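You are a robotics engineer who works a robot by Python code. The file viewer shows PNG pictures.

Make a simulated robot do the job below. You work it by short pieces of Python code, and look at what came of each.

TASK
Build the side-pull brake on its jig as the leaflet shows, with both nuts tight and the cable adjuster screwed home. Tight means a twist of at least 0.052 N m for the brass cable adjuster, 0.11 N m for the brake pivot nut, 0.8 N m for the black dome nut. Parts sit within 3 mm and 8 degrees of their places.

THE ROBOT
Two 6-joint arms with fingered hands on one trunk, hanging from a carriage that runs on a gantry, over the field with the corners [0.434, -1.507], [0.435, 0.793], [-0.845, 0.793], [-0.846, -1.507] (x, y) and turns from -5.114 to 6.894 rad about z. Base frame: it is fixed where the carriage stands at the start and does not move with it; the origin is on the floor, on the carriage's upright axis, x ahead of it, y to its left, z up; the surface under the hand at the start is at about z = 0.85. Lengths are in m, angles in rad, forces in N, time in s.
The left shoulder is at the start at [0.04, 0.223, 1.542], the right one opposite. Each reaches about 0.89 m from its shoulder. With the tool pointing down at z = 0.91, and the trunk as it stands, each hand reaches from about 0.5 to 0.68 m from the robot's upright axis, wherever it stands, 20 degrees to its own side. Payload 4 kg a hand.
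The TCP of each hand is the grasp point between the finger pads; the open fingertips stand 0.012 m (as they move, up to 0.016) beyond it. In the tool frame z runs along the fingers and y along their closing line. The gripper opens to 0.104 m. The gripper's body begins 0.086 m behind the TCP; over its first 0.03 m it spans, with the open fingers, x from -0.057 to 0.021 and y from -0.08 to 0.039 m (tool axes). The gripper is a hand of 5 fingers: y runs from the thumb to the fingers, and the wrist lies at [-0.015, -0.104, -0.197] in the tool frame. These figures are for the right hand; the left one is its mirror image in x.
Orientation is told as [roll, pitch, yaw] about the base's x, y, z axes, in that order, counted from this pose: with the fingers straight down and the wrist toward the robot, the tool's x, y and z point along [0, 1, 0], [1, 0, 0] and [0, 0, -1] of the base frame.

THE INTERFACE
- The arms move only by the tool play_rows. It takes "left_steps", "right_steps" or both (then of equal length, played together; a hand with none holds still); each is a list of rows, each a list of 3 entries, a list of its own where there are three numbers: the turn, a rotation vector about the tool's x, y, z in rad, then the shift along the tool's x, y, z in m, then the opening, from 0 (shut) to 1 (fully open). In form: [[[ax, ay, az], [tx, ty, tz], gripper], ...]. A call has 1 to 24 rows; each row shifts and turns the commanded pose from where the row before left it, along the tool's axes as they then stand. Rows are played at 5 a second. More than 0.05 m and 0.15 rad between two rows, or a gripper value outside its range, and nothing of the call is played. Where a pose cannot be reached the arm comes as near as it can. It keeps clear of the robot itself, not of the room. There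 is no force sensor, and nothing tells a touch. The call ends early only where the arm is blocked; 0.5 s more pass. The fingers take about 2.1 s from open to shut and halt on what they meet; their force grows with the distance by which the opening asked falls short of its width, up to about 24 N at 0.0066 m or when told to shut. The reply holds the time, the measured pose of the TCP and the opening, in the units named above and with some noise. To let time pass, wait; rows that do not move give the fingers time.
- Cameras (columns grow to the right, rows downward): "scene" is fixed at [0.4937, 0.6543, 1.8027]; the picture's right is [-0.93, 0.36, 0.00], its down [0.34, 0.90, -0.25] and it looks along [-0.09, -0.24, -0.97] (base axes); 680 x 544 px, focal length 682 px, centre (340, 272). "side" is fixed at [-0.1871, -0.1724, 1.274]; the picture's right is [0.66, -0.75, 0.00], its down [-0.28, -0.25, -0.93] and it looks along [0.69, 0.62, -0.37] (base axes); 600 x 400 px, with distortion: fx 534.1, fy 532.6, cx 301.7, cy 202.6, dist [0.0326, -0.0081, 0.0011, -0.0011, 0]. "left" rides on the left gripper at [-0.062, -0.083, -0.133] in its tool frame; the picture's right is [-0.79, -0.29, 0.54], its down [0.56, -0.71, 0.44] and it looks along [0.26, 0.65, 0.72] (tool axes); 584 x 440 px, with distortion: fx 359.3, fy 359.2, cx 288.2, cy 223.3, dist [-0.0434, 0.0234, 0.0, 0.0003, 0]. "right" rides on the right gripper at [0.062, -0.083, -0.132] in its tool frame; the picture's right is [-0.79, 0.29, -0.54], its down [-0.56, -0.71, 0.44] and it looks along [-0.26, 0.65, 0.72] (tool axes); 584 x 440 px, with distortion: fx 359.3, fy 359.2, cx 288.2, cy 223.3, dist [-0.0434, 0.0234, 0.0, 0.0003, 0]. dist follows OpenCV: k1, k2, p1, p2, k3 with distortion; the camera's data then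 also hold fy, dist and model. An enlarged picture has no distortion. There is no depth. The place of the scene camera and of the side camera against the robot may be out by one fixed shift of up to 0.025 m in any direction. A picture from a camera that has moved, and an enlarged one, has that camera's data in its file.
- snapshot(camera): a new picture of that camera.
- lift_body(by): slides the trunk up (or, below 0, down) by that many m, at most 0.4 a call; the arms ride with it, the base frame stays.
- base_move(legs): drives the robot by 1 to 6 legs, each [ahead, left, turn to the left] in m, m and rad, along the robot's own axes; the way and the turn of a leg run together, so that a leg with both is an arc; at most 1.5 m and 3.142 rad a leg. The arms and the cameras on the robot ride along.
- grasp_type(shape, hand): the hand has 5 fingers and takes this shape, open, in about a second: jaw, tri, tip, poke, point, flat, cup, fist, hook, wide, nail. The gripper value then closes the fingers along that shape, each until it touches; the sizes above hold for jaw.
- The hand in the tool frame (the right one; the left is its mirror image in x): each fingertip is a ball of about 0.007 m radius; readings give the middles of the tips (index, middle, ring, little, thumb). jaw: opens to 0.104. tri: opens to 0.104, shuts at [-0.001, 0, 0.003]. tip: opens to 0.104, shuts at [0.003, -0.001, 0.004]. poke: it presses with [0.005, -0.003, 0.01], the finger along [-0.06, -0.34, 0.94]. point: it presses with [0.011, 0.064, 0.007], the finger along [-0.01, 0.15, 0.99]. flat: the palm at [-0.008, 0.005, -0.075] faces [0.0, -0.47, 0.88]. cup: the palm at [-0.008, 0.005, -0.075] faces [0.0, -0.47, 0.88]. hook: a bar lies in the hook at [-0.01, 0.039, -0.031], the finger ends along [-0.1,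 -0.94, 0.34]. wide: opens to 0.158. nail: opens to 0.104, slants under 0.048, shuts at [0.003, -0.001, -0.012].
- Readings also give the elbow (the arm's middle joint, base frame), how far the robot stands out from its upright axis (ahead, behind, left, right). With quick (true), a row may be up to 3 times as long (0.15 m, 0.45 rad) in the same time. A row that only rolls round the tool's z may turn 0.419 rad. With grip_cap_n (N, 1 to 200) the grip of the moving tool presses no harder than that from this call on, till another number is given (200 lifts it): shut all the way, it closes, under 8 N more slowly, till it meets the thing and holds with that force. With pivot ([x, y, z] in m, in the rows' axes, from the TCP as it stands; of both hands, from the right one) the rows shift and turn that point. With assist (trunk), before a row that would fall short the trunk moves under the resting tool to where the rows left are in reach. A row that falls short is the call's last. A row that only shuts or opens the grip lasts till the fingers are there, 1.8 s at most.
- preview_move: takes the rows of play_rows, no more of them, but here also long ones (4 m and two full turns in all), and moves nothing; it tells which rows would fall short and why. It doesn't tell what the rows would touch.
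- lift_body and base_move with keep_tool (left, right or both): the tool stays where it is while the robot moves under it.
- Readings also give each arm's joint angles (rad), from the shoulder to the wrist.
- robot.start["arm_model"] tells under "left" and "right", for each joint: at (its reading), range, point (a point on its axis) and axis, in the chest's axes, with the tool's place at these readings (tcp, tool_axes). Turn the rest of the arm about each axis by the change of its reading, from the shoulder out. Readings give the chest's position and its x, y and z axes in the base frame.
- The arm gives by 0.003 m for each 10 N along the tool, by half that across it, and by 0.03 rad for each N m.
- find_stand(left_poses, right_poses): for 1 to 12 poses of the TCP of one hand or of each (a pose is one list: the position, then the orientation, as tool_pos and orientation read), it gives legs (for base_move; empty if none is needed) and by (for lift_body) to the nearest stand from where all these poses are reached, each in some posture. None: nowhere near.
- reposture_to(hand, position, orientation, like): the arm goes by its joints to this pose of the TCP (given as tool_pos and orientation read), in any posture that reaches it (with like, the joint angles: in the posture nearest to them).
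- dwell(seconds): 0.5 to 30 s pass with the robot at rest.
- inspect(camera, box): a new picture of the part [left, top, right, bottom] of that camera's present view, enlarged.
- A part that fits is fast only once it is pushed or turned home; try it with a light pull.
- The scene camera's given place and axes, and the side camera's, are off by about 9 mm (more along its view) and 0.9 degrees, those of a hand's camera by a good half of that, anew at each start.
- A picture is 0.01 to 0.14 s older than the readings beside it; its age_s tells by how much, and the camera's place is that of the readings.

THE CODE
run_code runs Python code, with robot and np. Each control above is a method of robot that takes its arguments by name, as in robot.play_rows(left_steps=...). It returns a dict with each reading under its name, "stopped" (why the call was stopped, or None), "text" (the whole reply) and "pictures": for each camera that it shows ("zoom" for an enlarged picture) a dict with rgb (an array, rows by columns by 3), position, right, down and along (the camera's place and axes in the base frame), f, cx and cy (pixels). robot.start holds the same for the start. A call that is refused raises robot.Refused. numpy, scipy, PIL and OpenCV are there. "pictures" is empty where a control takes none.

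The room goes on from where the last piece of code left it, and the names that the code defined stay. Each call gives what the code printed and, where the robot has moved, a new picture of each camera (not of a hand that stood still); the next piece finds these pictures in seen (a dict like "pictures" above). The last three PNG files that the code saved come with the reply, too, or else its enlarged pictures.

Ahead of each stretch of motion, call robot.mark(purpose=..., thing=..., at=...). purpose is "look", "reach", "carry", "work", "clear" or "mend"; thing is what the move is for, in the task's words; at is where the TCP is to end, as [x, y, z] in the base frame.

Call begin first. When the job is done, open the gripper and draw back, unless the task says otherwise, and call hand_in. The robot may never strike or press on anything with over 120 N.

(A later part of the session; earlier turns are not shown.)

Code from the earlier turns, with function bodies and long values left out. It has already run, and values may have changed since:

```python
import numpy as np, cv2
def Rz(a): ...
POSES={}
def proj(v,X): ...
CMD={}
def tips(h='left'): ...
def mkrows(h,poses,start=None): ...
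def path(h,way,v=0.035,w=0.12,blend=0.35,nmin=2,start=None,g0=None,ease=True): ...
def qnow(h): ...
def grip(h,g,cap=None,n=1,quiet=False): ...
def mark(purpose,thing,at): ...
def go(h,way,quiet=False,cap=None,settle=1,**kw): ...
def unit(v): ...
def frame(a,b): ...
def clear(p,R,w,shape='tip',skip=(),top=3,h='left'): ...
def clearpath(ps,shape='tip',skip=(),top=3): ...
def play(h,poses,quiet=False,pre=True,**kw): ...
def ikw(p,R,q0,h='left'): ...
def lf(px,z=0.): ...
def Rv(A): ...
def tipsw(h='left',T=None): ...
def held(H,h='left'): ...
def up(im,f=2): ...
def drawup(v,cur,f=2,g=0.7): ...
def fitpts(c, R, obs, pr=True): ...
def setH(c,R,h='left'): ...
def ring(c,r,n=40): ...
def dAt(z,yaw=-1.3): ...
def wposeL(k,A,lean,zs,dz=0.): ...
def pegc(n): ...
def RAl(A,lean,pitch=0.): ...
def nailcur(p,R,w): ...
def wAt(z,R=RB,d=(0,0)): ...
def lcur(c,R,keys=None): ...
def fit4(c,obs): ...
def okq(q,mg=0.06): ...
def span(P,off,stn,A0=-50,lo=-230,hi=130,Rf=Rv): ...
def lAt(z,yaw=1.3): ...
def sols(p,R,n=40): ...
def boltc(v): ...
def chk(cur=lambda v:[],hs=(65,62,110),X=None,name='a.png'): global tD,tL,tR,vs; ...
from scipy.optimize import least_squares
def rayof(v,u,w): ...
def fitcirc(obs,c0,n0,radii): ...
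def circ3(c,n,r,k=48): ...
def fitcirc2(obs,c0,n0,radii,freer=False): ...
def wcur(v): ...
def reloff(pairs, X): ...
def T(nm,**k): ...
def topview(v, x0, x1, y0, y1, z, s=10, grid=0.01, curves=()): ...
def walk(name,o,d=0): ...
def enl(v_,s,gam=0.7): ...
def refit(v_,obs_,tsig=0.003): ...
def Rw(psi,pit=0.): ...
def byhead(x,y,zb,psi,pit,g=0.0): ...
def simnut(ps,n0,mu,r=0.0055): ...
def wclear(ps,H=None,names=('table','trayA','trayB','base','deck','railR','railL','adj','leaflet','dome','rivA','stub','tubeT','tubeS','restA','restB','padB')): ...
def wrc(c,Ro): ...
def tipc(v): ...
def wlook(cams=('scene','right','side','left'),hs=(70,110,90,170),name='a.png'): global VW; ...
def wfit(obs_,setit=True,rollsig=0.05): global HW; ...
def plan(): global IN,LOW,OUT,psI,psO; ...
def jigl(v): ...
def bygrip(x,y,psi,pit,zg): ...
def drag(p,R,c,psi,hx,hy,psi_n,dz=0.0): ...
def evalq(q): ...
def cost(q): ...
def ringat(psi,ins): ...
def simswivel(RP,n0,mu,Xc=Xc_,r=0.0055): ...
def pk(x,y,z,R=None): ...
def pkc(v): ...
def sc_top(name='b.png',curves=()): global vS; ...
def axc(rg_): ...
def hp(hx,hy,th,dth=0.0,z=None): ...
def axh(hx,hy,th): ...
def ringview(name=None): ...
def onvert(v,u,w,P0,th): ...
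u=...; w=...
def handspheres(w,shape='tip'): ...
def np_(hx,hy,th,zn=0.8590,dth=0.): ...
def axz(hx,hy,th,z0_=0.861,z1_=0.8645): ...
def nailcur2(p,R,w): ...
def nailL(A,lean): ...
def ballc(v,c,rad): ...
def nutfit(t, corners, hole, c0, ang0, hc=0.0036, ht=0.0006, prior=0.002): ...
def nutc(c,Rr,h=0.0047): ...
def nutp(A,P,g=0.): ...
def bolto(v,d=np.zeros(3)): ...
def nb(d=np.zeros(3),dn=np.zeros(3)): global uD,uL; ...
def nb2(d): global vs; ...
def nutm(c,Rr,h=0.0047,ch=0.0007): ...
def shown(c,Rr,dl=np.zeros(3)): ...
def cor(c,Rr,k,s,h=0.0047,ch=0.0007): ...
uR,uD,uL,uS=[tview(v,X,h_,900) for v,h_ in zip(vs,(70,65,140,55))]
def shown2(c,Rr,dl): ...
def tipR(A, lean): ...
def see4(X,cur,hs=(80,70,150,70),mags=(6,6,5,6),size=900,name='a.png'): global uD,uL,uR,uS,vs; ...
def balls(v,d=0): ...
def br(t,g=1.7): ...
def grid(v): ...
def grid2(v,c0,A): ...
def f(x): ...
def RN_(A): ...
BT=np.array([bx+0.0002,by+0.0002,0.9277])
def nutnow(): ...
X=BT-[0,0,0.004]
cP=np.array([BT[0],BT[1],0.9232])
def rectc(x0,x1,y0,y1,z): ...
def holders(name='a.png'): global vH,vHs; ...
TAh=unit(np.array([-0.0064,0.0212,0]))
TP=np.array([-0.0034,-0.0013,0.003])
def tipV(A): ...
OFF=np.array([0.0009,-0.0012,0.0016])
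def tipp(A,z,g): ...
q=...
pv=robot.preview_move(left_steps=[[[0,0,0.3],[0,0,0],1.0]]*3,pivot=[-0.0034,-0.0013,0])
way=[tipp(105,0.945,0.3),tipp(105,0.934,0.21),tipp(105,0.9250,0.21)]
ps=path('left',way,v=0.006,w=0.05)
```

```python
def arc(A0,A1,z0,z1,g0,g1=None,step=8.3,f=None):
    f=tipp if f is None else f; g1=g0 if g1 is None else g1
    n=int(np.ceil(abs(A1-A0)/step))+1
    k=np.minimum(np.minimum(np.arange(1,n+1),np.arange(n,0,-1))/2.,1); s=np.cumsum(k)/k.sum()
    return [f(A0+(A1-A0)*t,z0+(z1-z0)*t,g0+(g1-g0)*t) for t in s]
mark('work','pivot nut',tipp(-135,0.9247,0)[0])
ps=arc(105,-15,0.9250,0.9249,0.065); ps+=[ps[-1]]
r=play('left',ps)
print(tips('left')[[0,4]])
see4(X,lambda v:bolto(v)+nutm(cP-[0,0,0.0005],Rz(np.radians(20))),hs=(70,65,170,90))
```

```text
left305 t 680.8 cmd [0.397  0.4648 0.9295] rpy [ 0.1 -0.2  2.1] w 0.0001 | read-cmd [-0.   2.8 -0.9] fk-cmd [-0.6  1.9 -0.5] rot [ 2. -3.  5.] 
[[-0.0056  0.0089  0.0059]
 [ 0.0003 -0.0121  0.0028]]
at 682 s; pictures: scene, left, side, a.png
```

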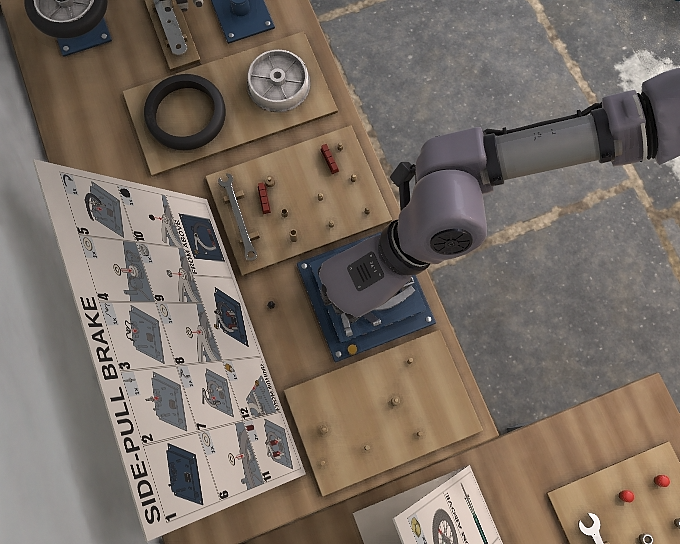

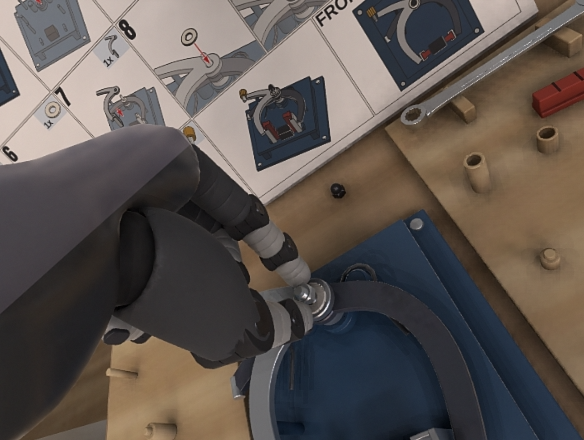

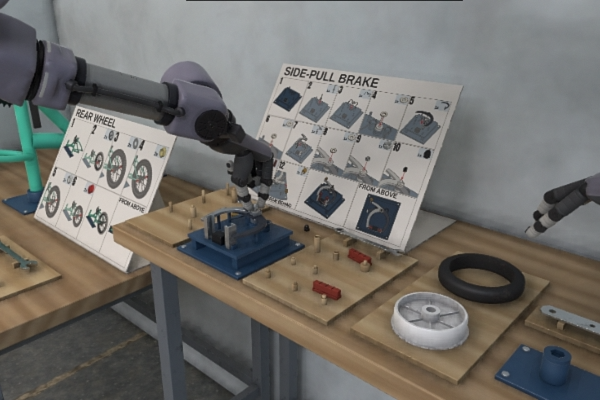

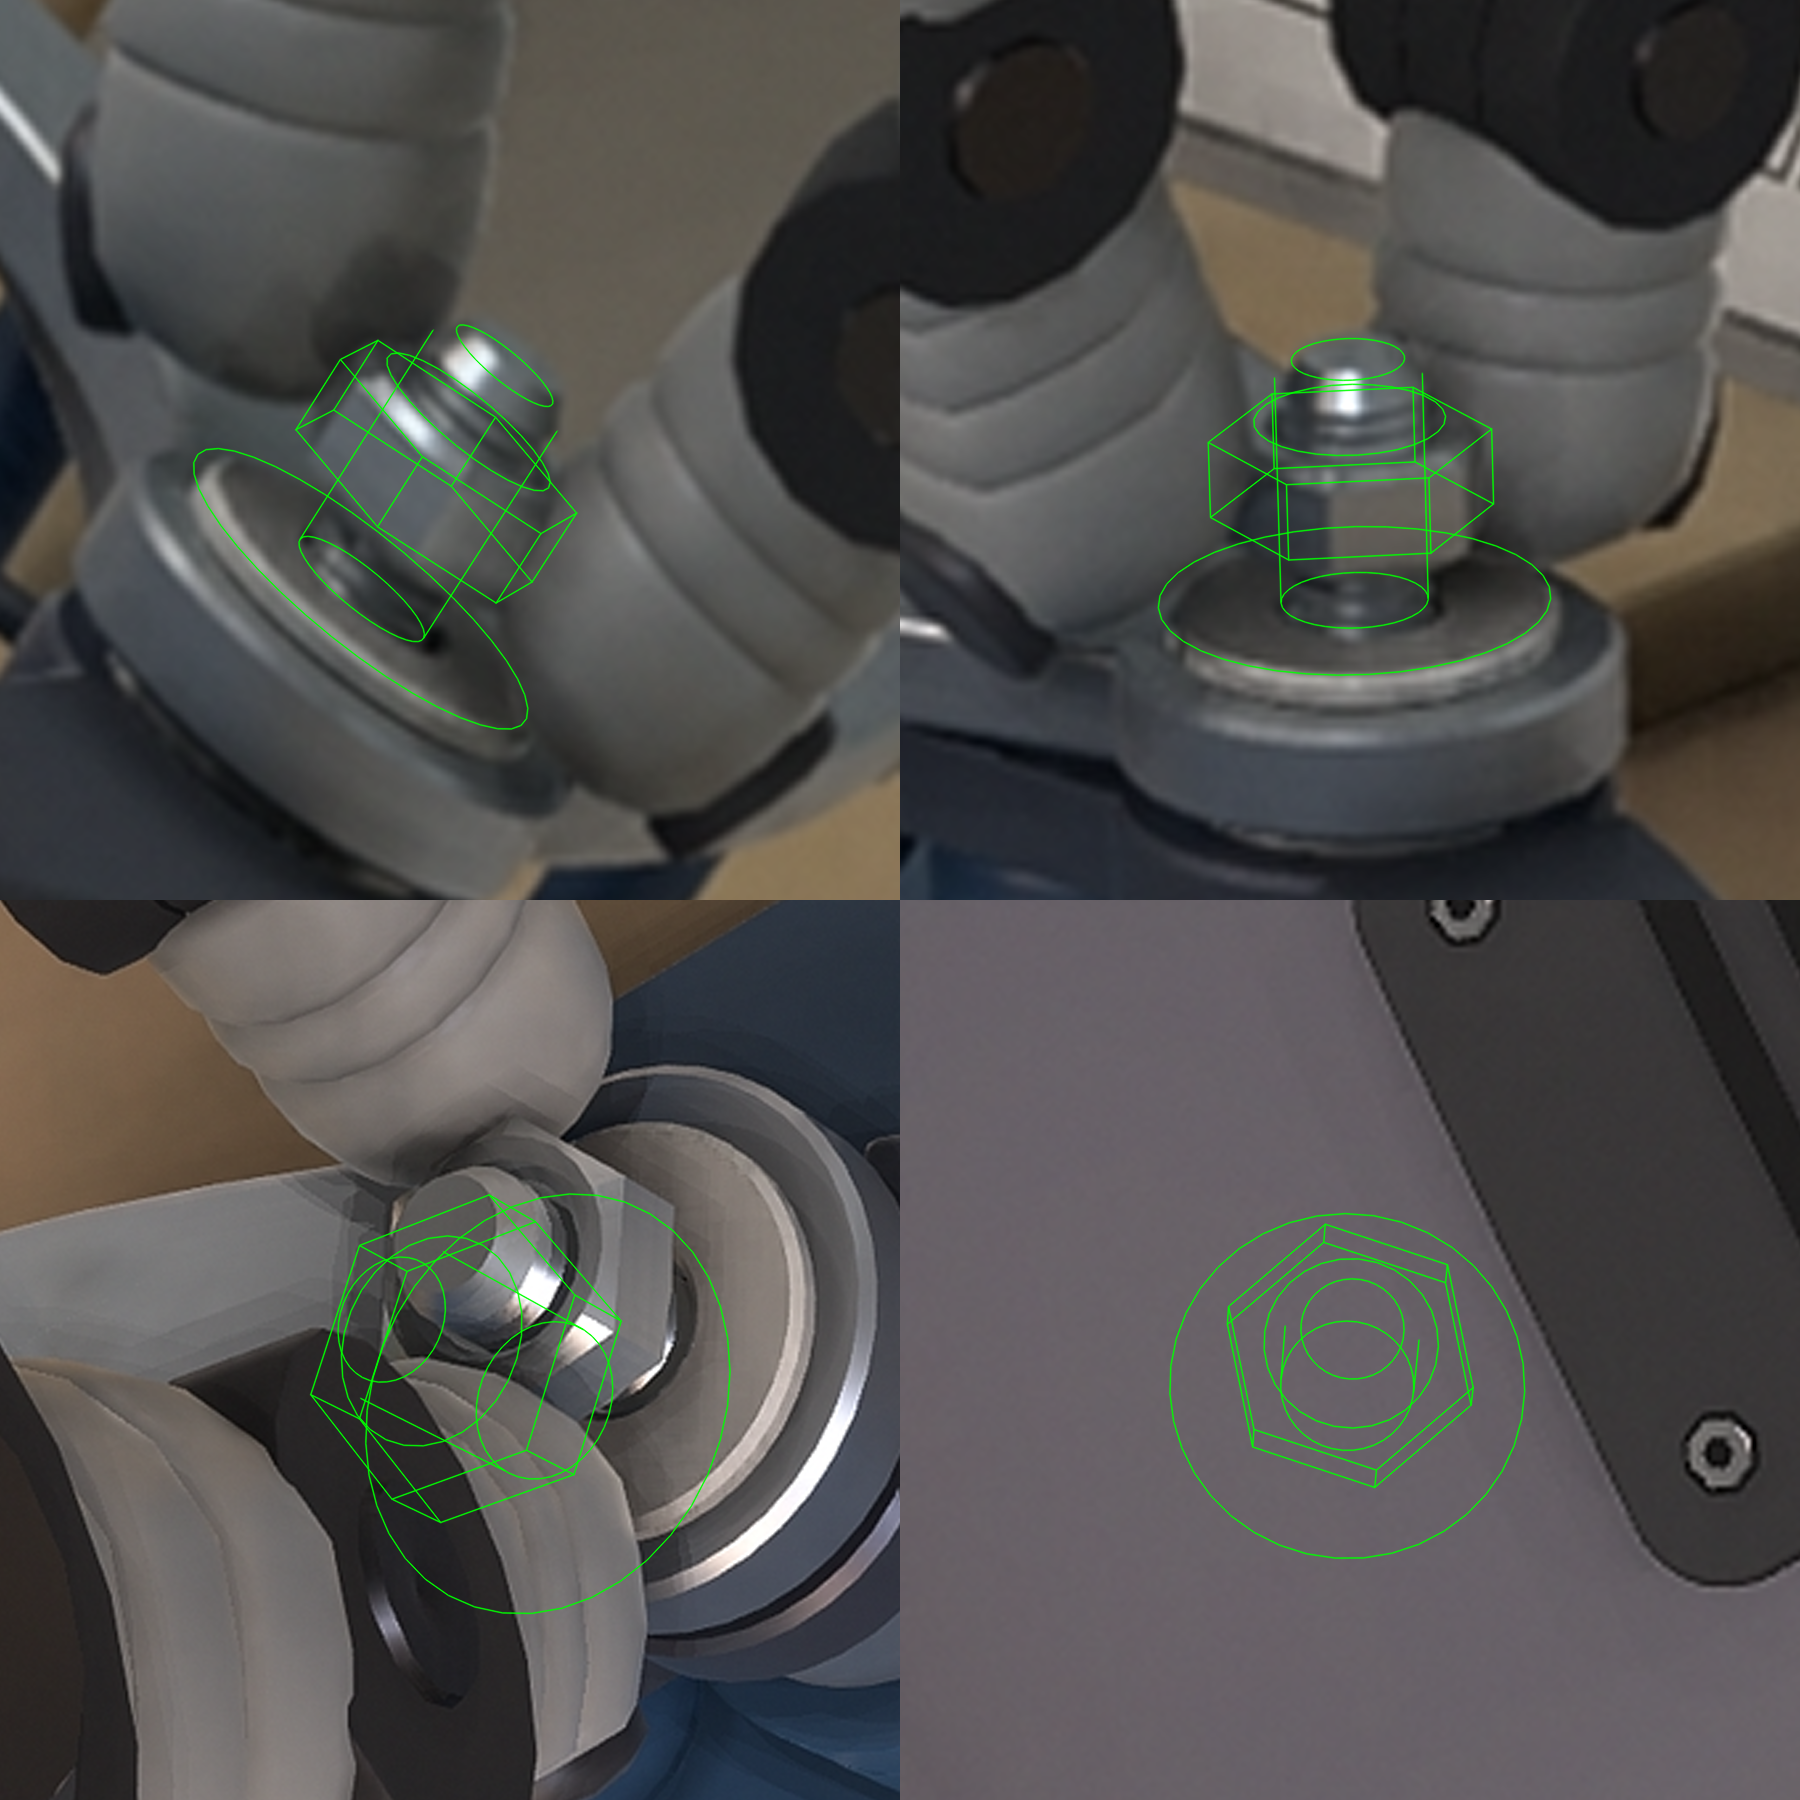

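```python
d,res=reloff([(uL,(445,315),(392,418))],BT); print(d)
ps=arc(-15,-135,0.9249,0.9248,0.065); ps+=[ps[-1]]
r=play('left',ps)
print(tips('left')[[0,4]])
r=grip('left',0.2)
print(tips('left')[[0,4]])
see4(X,lambda v:bolto(v)+nutm(cP-[0,0,0.0012],Rz(np.radians(20))),hs=(70,65,170,90))
```

```text
[ 2.5595 -3.2309 -0.0163]
left306 t 686.0 cmd [0.3982 0.4586 0.9294] rpy [   0.1    0.2 -118.2] w 0.0058 | read-cmd [ 0.3  2.7 -0.3] fk-cmd [-0.1  0.7 -0.9] rot [ 2. -2.  0.] 
[[-0.0062  0.011   0.005 ]
 [ 0.0002 -0.0131  0.0027]]
left307 t 686.9 cmd [0.3982 0.4586 0.9294] rpy [   0.1    0.2 -118.1] w 0.0198 | read-cmd [ 0.3  2.8 -0.3] fk-cmd [-0.2  0.7 -0.9] rot [ 2. -3.  2.] 
[[-0.0071  0.0171  0.0038]
 [ 0.0005 -0.0188  0.0031]]
at 687 s; pictures: scene, left, side, a.png
```

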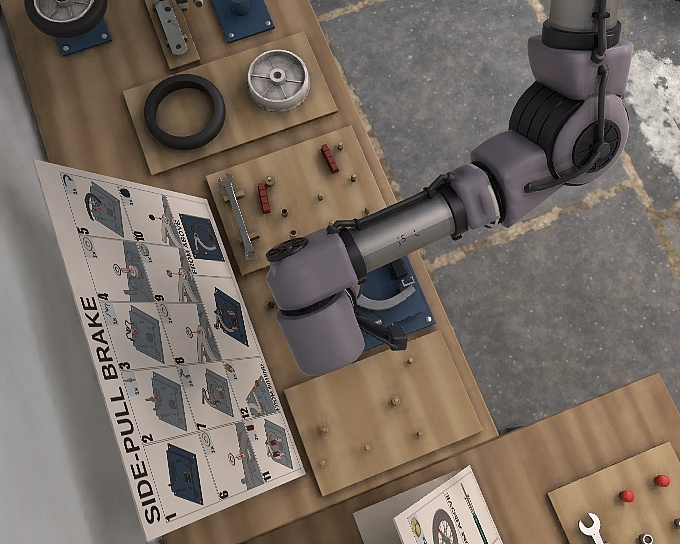

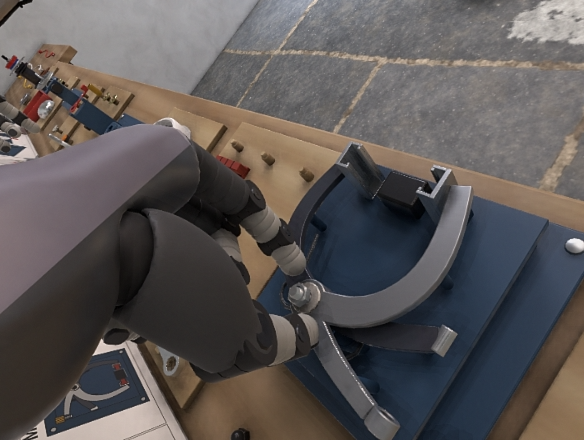

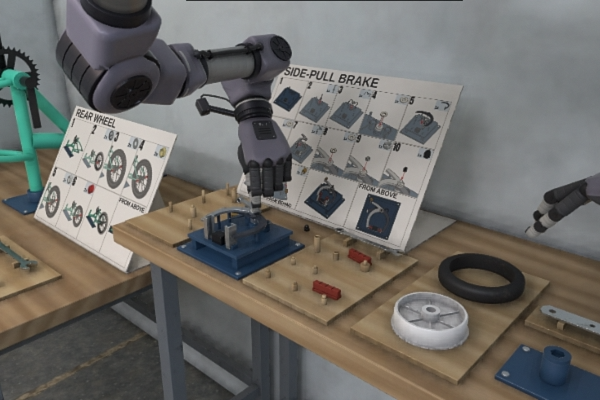

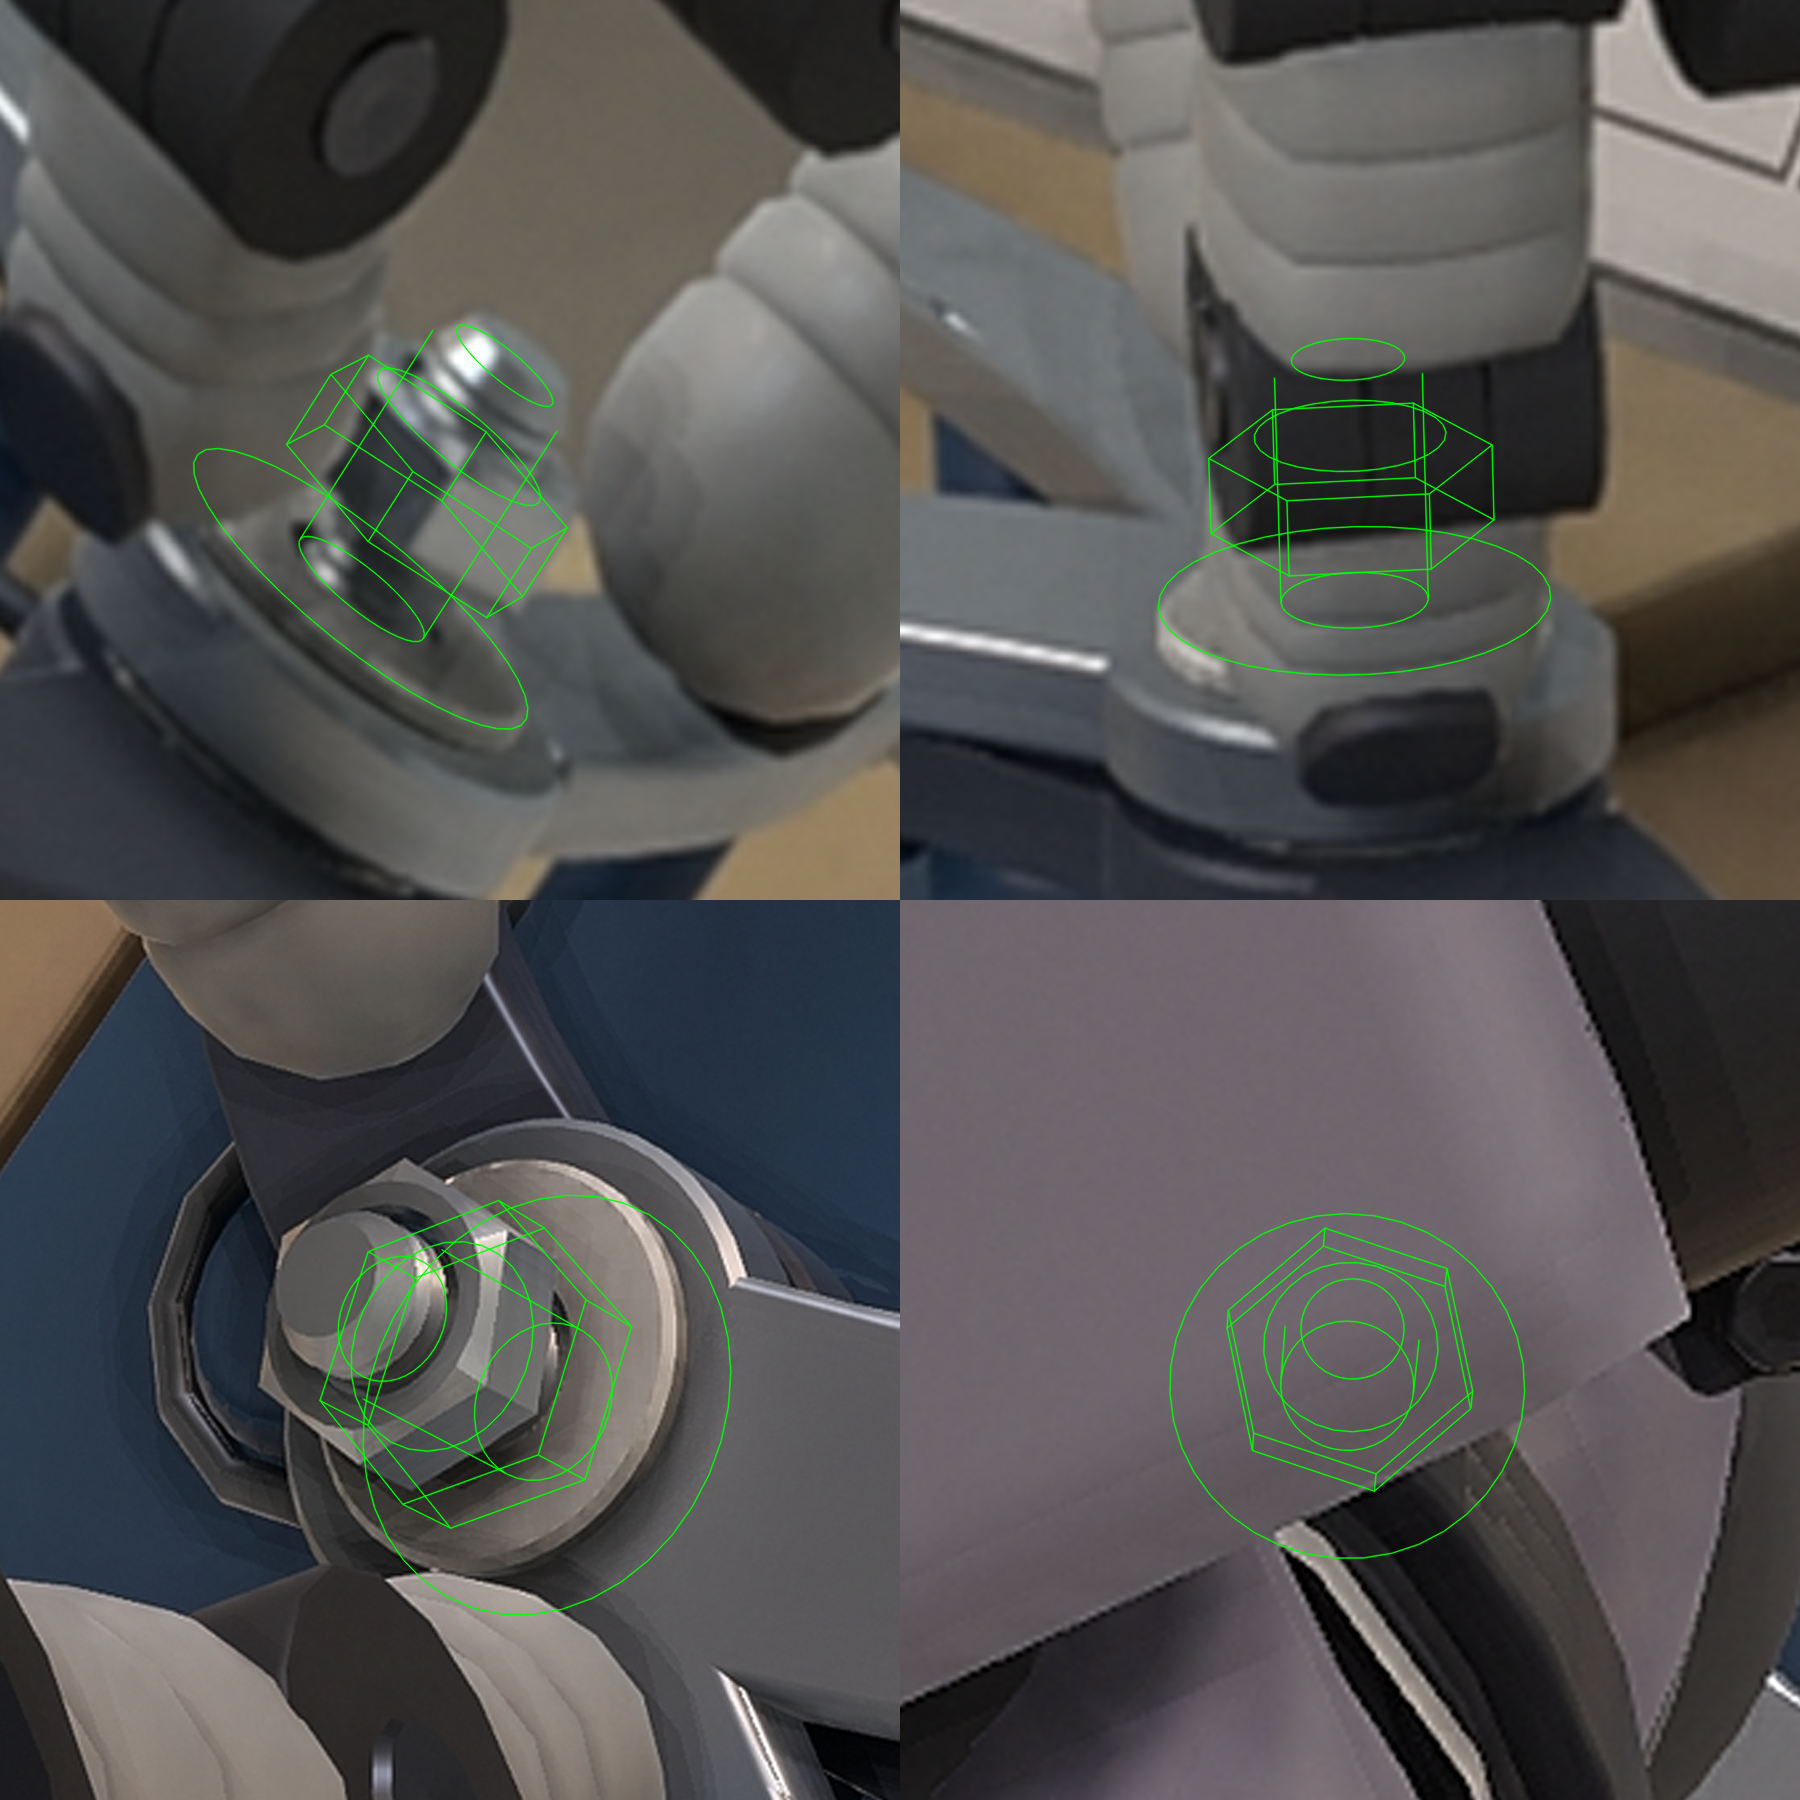

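```python
def nutH(t,tip,pts,ang0,z0=0.9225):
    # tip: pixel of bolt tip centre; pts: (k,s,u,w)
    def f(x):
        B=BT+[x[0],x[1],0.0012]; c=np.array([B[0],B[1],z0+0.0012+x[2]]); R_=Rz(np.radians(ang0)+x[3])
        return np.r_[np.array(proj(t,B))-tip,np.concatenate([np.array(proj(t,cor(c,R_,k,s,ch=0.0007+x[4])))-[u,w] for k,s,u,w in pts])]
    s=least_squares(f,np.zeros(5),x_scale=[.001,.001,.001,.05,.001]); print('res',s.fun.round(),'z',round(z0+s.x[2],5),'ang',round(ang0+np.degrees(s.x[3]),1),'dxy',(s.x[:2]*1000).round(1),'ch',round(0.7+s.x[4]*1000,2)); return s.x
for k in range(6): print(k,np.round(proj(uL,cor(cP,Rz(np.radians(20)),k,1))))
x=nutH(uL,(325,375),[(2,1,505,335),(1,1,480,482),(3,1,408,258),(5,1,260,483),(2,-1,556,372),(1,-1,537,515),(0,-1,415,590)],20)
```

```text
0 [385. 595.]
1 [520. 545.]
2 [569. 389.]
3 [481. 290.]
4 [350. 341.]
5 [302. 491.]
res [-3.  1.  2. -3.  3.  6. -2. -1. -4.  0.  5. -8.  1.  3. -4.  2.] z 0.92184 ang 30.3 dxy [ 0.2 -2.7] ch 0.42
at 687 s; pictures: none, as the robot has not moved
```

```python
pr,Rr=CMD['left']; ct=Rr.T@(uL['position']-pr); Rct=Rr.T@np.c_[uL['right'],uL['down'],uL['along']]
p3,R3=POSES['left300']; Rc=R3@Rct
t0={'position':p3+R3@ct,'right':Rc[:,0],'down':Rc[:,1],'along':Rc[:,2],'f':uL['f']*170/130,'cx':0,'cy':0}
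u,w=proj(t0,X); t0['cx']=450-u; t0['cy']=450-w
for k in range(6): print(k,np.round(proj(t0,cor(cP,Rz(np.radians(15)),k,1))))
x=nutH(t0,(360,440),[(0,1,580,398),(5,1,543,580),(1,1,455,290),(3,1,263,545),(0,-1,630,422),(5,-1,595,615),(4,-1,435,685)],20)
```

```text
Traceback (most recent call last):
  File "code433", line 4, in <module>
    u,w=proj(t0,X); t0['cx']=450-u; t0['cy']=450-w
        ~~~~^^^^^^
KeyError: 'cam'
at 687 s; pictures: none, as the robot has not moved
```

```python
t0={k:v for k,v in uL.items() if not isinstance(k,tuple)}
print(t0.keys())
t0['pid']='left300'; t0['f']=uL['f']*170/130; t0['cx']=0; t0['cy']=0
t0.update({'position':p3+R3@ct,'right':Rc[:,0],'down':Rc[:,1],'along':Rc[:,2]})
u,w=proj(dict(t0),X); t0['cx']=450-u; t0['cy']=450-w
print(proj(t0,X),proj(t0,BT))
for k in range(6): print(k,np.round(proj(t0,cor(cP,Rz(np.radians(15)),k,1))))
x=nutH(t0,(360,440),[(0,1,580,398),(5,1,543,580),(1,1,455,290),(3,1,263,545),(0,-1,630,422),(5,-1,595,615),(4,-1,435,685)],20)
```

```text
dict_keys(['position', 'right', 'down', 'along', 'f', 'cx', 'cy', 'age_s', 'cam', 'pid', 'rgb'])
[450. 450.] [386.8672 415.5453]
0 [594. 379.]
1 [482. 260.]
2 [325. 321.]
3 [274. 500.]
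4 [381. 623.]
5 [544. 564.]
res [ 0. -0. -2. -2. -1.  4.  1. -1.  1.  1. -0.  3. -0. -4.  1. -0.] z 0.9223 ang 20.0 dxy [-0.2 -1.1] ch 0.65
at 687 s; pictures: none, as the robot has not moved
```

```python
def offA(A): return np.array([np.interp(A,[-135,-15,105],[0.0003,0.0003,0.0008]),np.interp(A,[-135,-15,105],[-0.0025,-0.0022,-0.0013]),np.interp(A,[-135,-15,105],[0.0010,0.0015,0.0016])])
def tipp(A,z,g): R=tipV(A); return (np.array([BT[0],BT[1],z])+offA(A)-R@TP,R,g)
def back(A0,A1,z0,z1,g=0.2,up=0.0015):
    ps=arc(A0,A1,z0,z1,g); n=len(ps)
    return [(p+[0,0,up*min(1,(i+1)/3,(n-1-i)/3)],R,g_) for i,(p,R,g_) in enumerate(ps)]
def stroke(z,g=0.065,A0=105,A1=-135,dz=0.0004):
    r=grip('left',g,cap=200); print(tips('left')[[0,4]].round(4).tolist())
    ps=arc(A0,A1,z,z-dz,g); r=play('left',ps+[ps[-1]]); print(tips('left')[[0,4]].round(4).tolist())
ps=back(-135,105,0.9250,0.9253); r=play('left',ps+[ps[-1]])
stroke(0.9253)
r=grip('left',0.2)
see4(X,lambda v:bolto(v)+nutm(cP-[0,0,0.002],Rz(np.radians(30))),hs=(70,65,170,90))
```

```text
left309 t 693.8 cmd [0.3922 0.4606 0.9299] rpy [ -0.1   0.3 122.2] w 0.0198 | read-cmd [ 1.6  3.7 -2.1] fk-cmd [ 1.1  0.6 -2.1] rot [-4. -5.  7.] 
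left310 t 695.3 cmd [0.3922 0.4606 0.9299] rpy [ -0.4   0.  122.1] w 0.0098 | read-cmd [2.7 3.4 1.5] fk-cmd [1.9 1.6 1.3] rot [ 4. -6.  5.] 
[[-0.0061, 0.0073, 0.003], [0.0013, -0.0109, 0.0019]]
left312 t 702.5 cmd [0.3976 0.4573 0.9289] rpy [   0.3   -0.2 -118.3] w 0.0088 | read-cmd [2.1 2.9 2.5] fk-cmd [ 1.1 -0.4  1.6] rot [-5. -3. -2.] 
[[-0.0057, 0.008, 0.0035], [0.0019, -0.0064, 0.0017]]
left313 t 703.6 cmd [0.3976 0.4573 0.9289] rpy [   0.3    0.1 -118. ] w 0.0208 | read-cmd [-0.2  2.3 -3. ] fk-cmd [ 0.6  0.4 -0.7] rot [-1. -5.  4.]
at 704 s; pictures: scene, side, a.png
```

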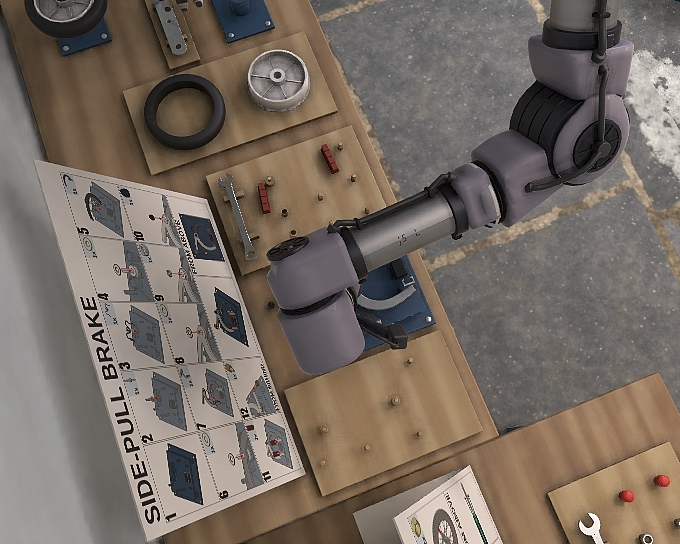

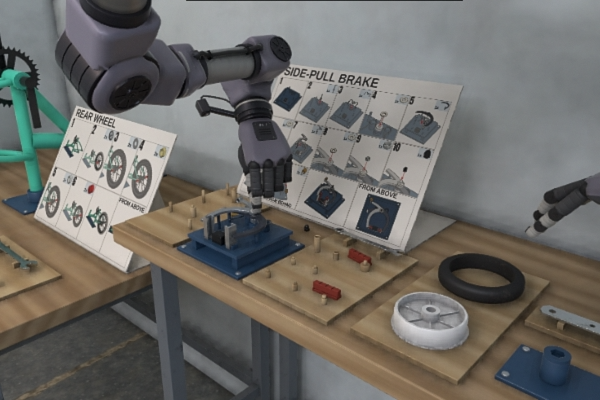

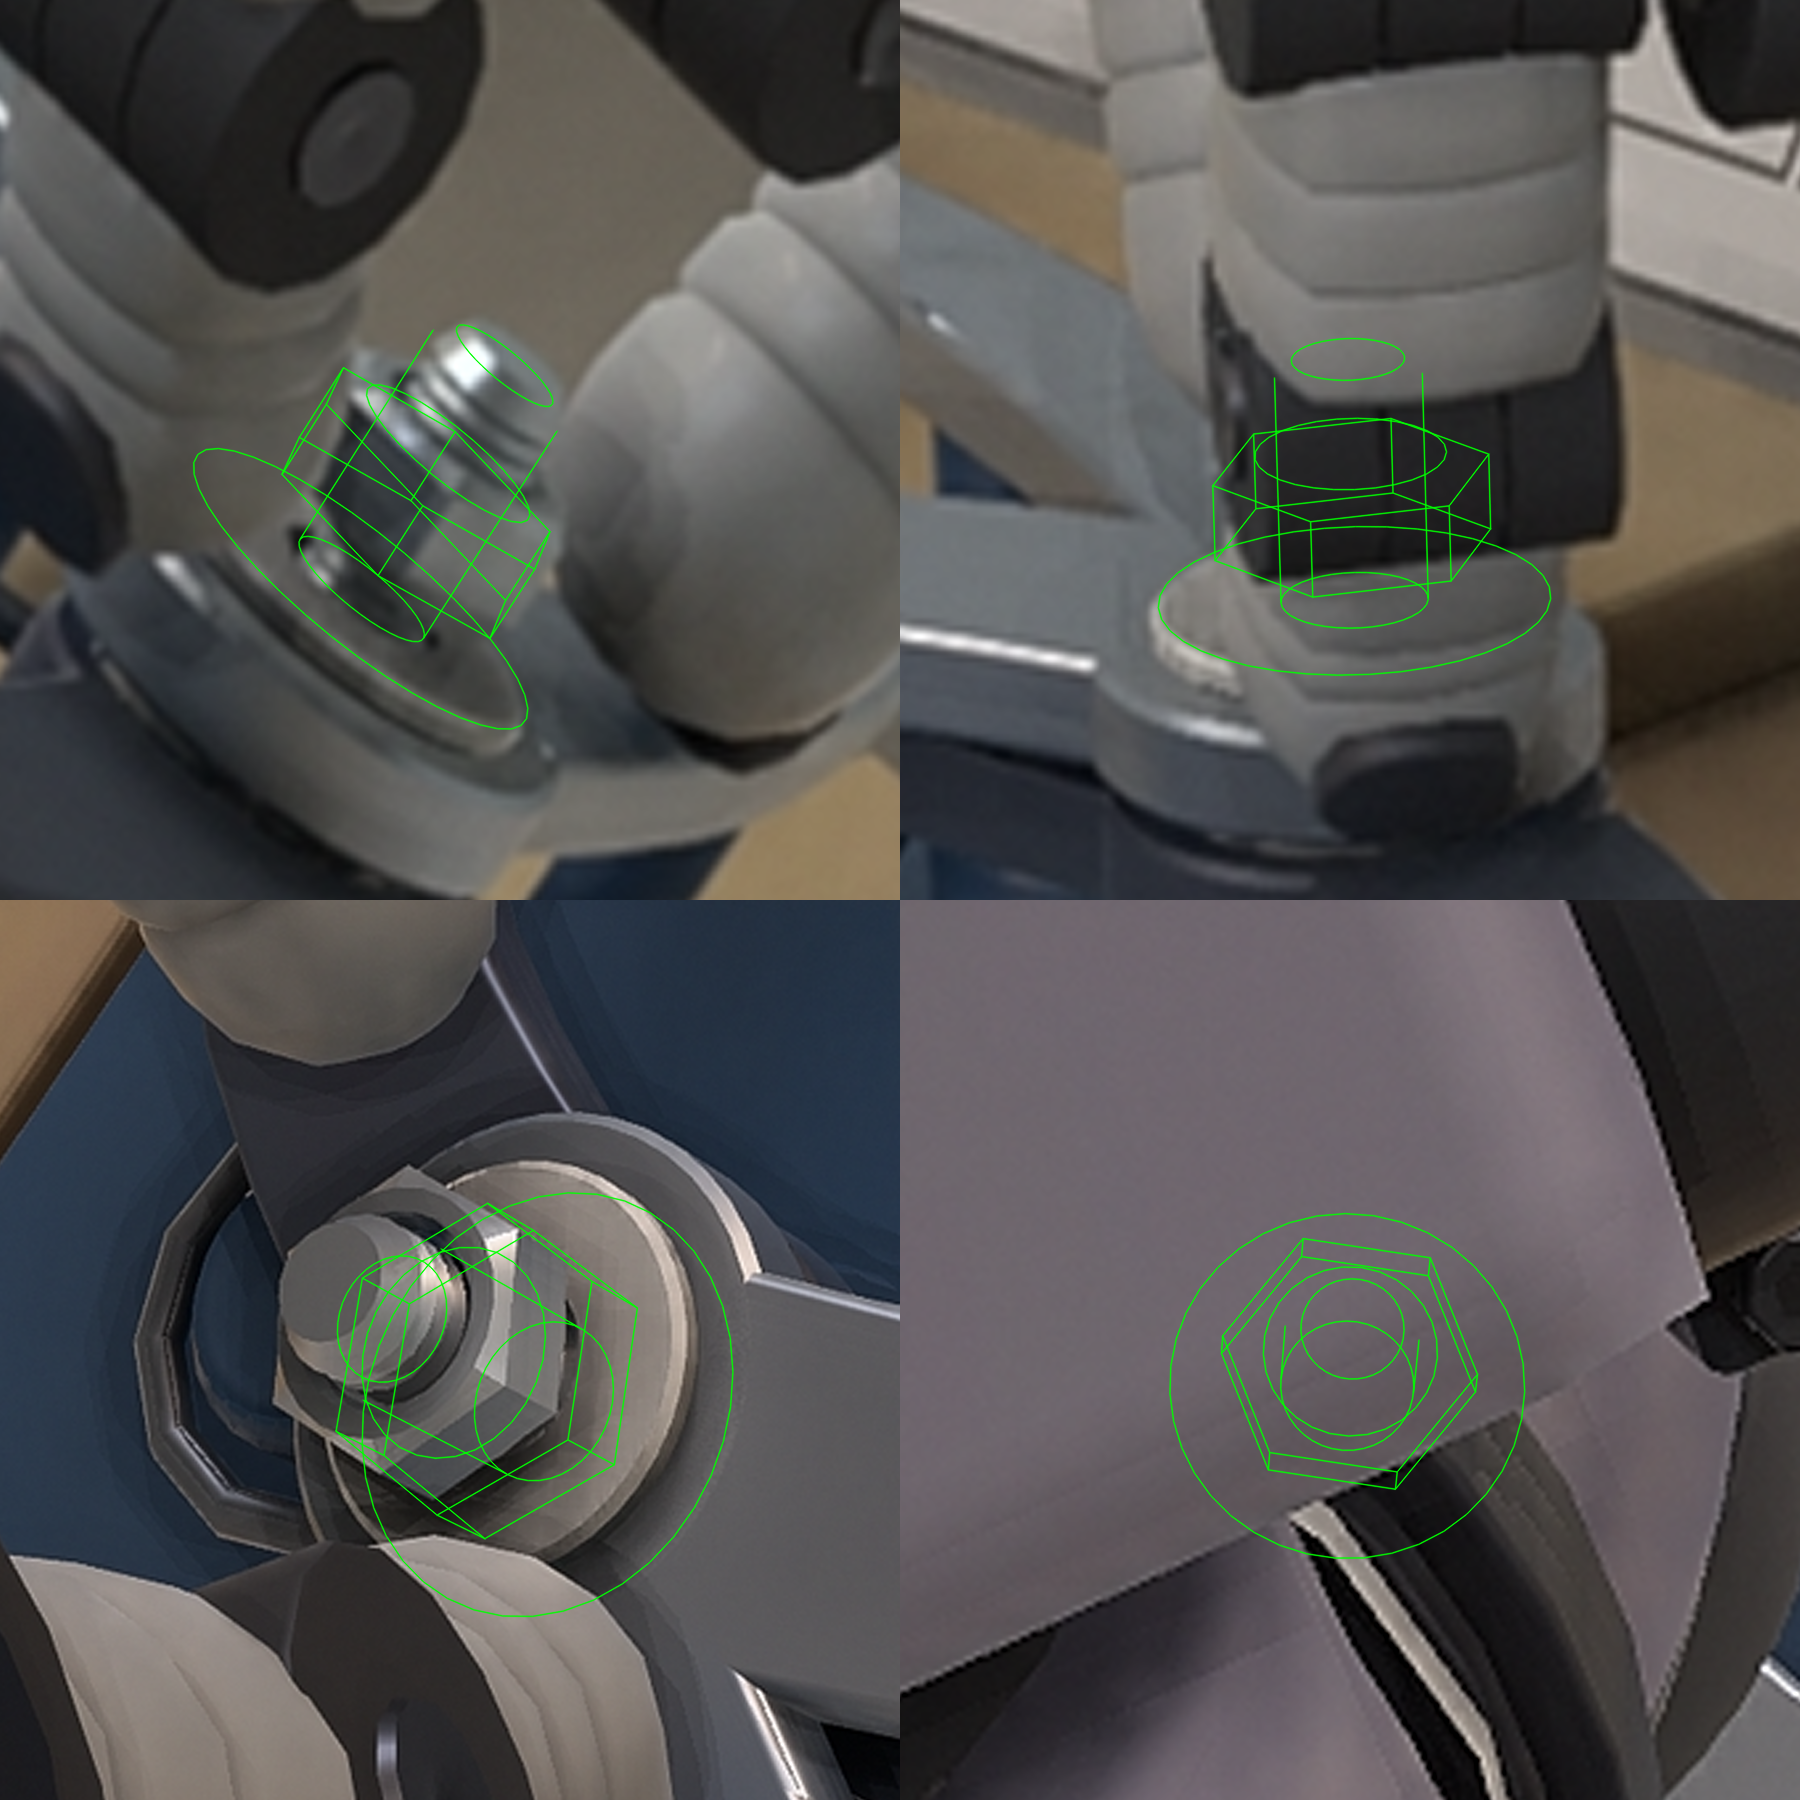

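```python
x=nutH(uL,(329,378),[(2,1,517,335),(1,1,500,487),(3,1,410,266),(5,1,273,500),(2,-1,565,372),(1,-1,555,517),(0,-1,437,597)],30)
```

```text
res [-3.  3.  1. -3.  2.  2.  0. -1. -2.  1.  6. -8.  1.  1. -5.  5.] z 0.92126 ang 33.9 dxy [ 0.3 -2.4] ch 0.45
at 704 s; pictures: none, as the robot has not moved
```

```python
ps=back(-135,105,0.9249,0.9243,up=0.002); r=play('left',ps+[ps[-1]])
stroke(0.9243,g=0.085,dz=0.0)
r=grip('left',0.2)
see4(X,lambda v:bolto(v)+nutm(cP-[0,0,0.0026],Rz(np.radians(30))),hs=(70,65,170,90))
```

```text
left315 t 710.8 cmd [0.3922 0.4606 0.9289] rpy [ -0.1  -0.1 122.1] w 0.0214 | read-cmd [ 0.   3.1 -1.9] fk-cmd [ 1.6  1.2 -1.3] rot [ 3. -1.  5.] 
left316 t 712.2 cmd [0.3922 0.4606 0.9289] rpy [ -0.5   0.  122. ] w 0.0095 | read-cmd [2.9 4.6 2.5] fk-cmd [2.6 1.7 2.2] rot [ 4. -7.  4.] 
[[-0.0059, 0.0037, 0.0019], [0.0008, -0.0086, 0.0021]]
left318 t 719.5 cmd [0.3976 0.4573 0.9283] rpy [   0.2   -0.1 -118.1] w 0.0078 | read-cmd [ 1.6  2.2 -0.7] fk-cmd [2.1 1.1 0.2] rot [-3. -2.  1.] 
[[-0.006, 0.0111, 0.0041], [0.0001, -0.0124, 0.0028]]
left319 t 720.4 cmd [0.3976 0.4573 0.9283] rpy [   0.2    0.1 -118. ] w 0.0191 | read-cmd [ 1.4  2.4 -0.7] fk-cmd [ 1.4  1.  -0.5] rot [ 0. -4.  3.]
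at 720 s; pictures: scene, side, a.png
```

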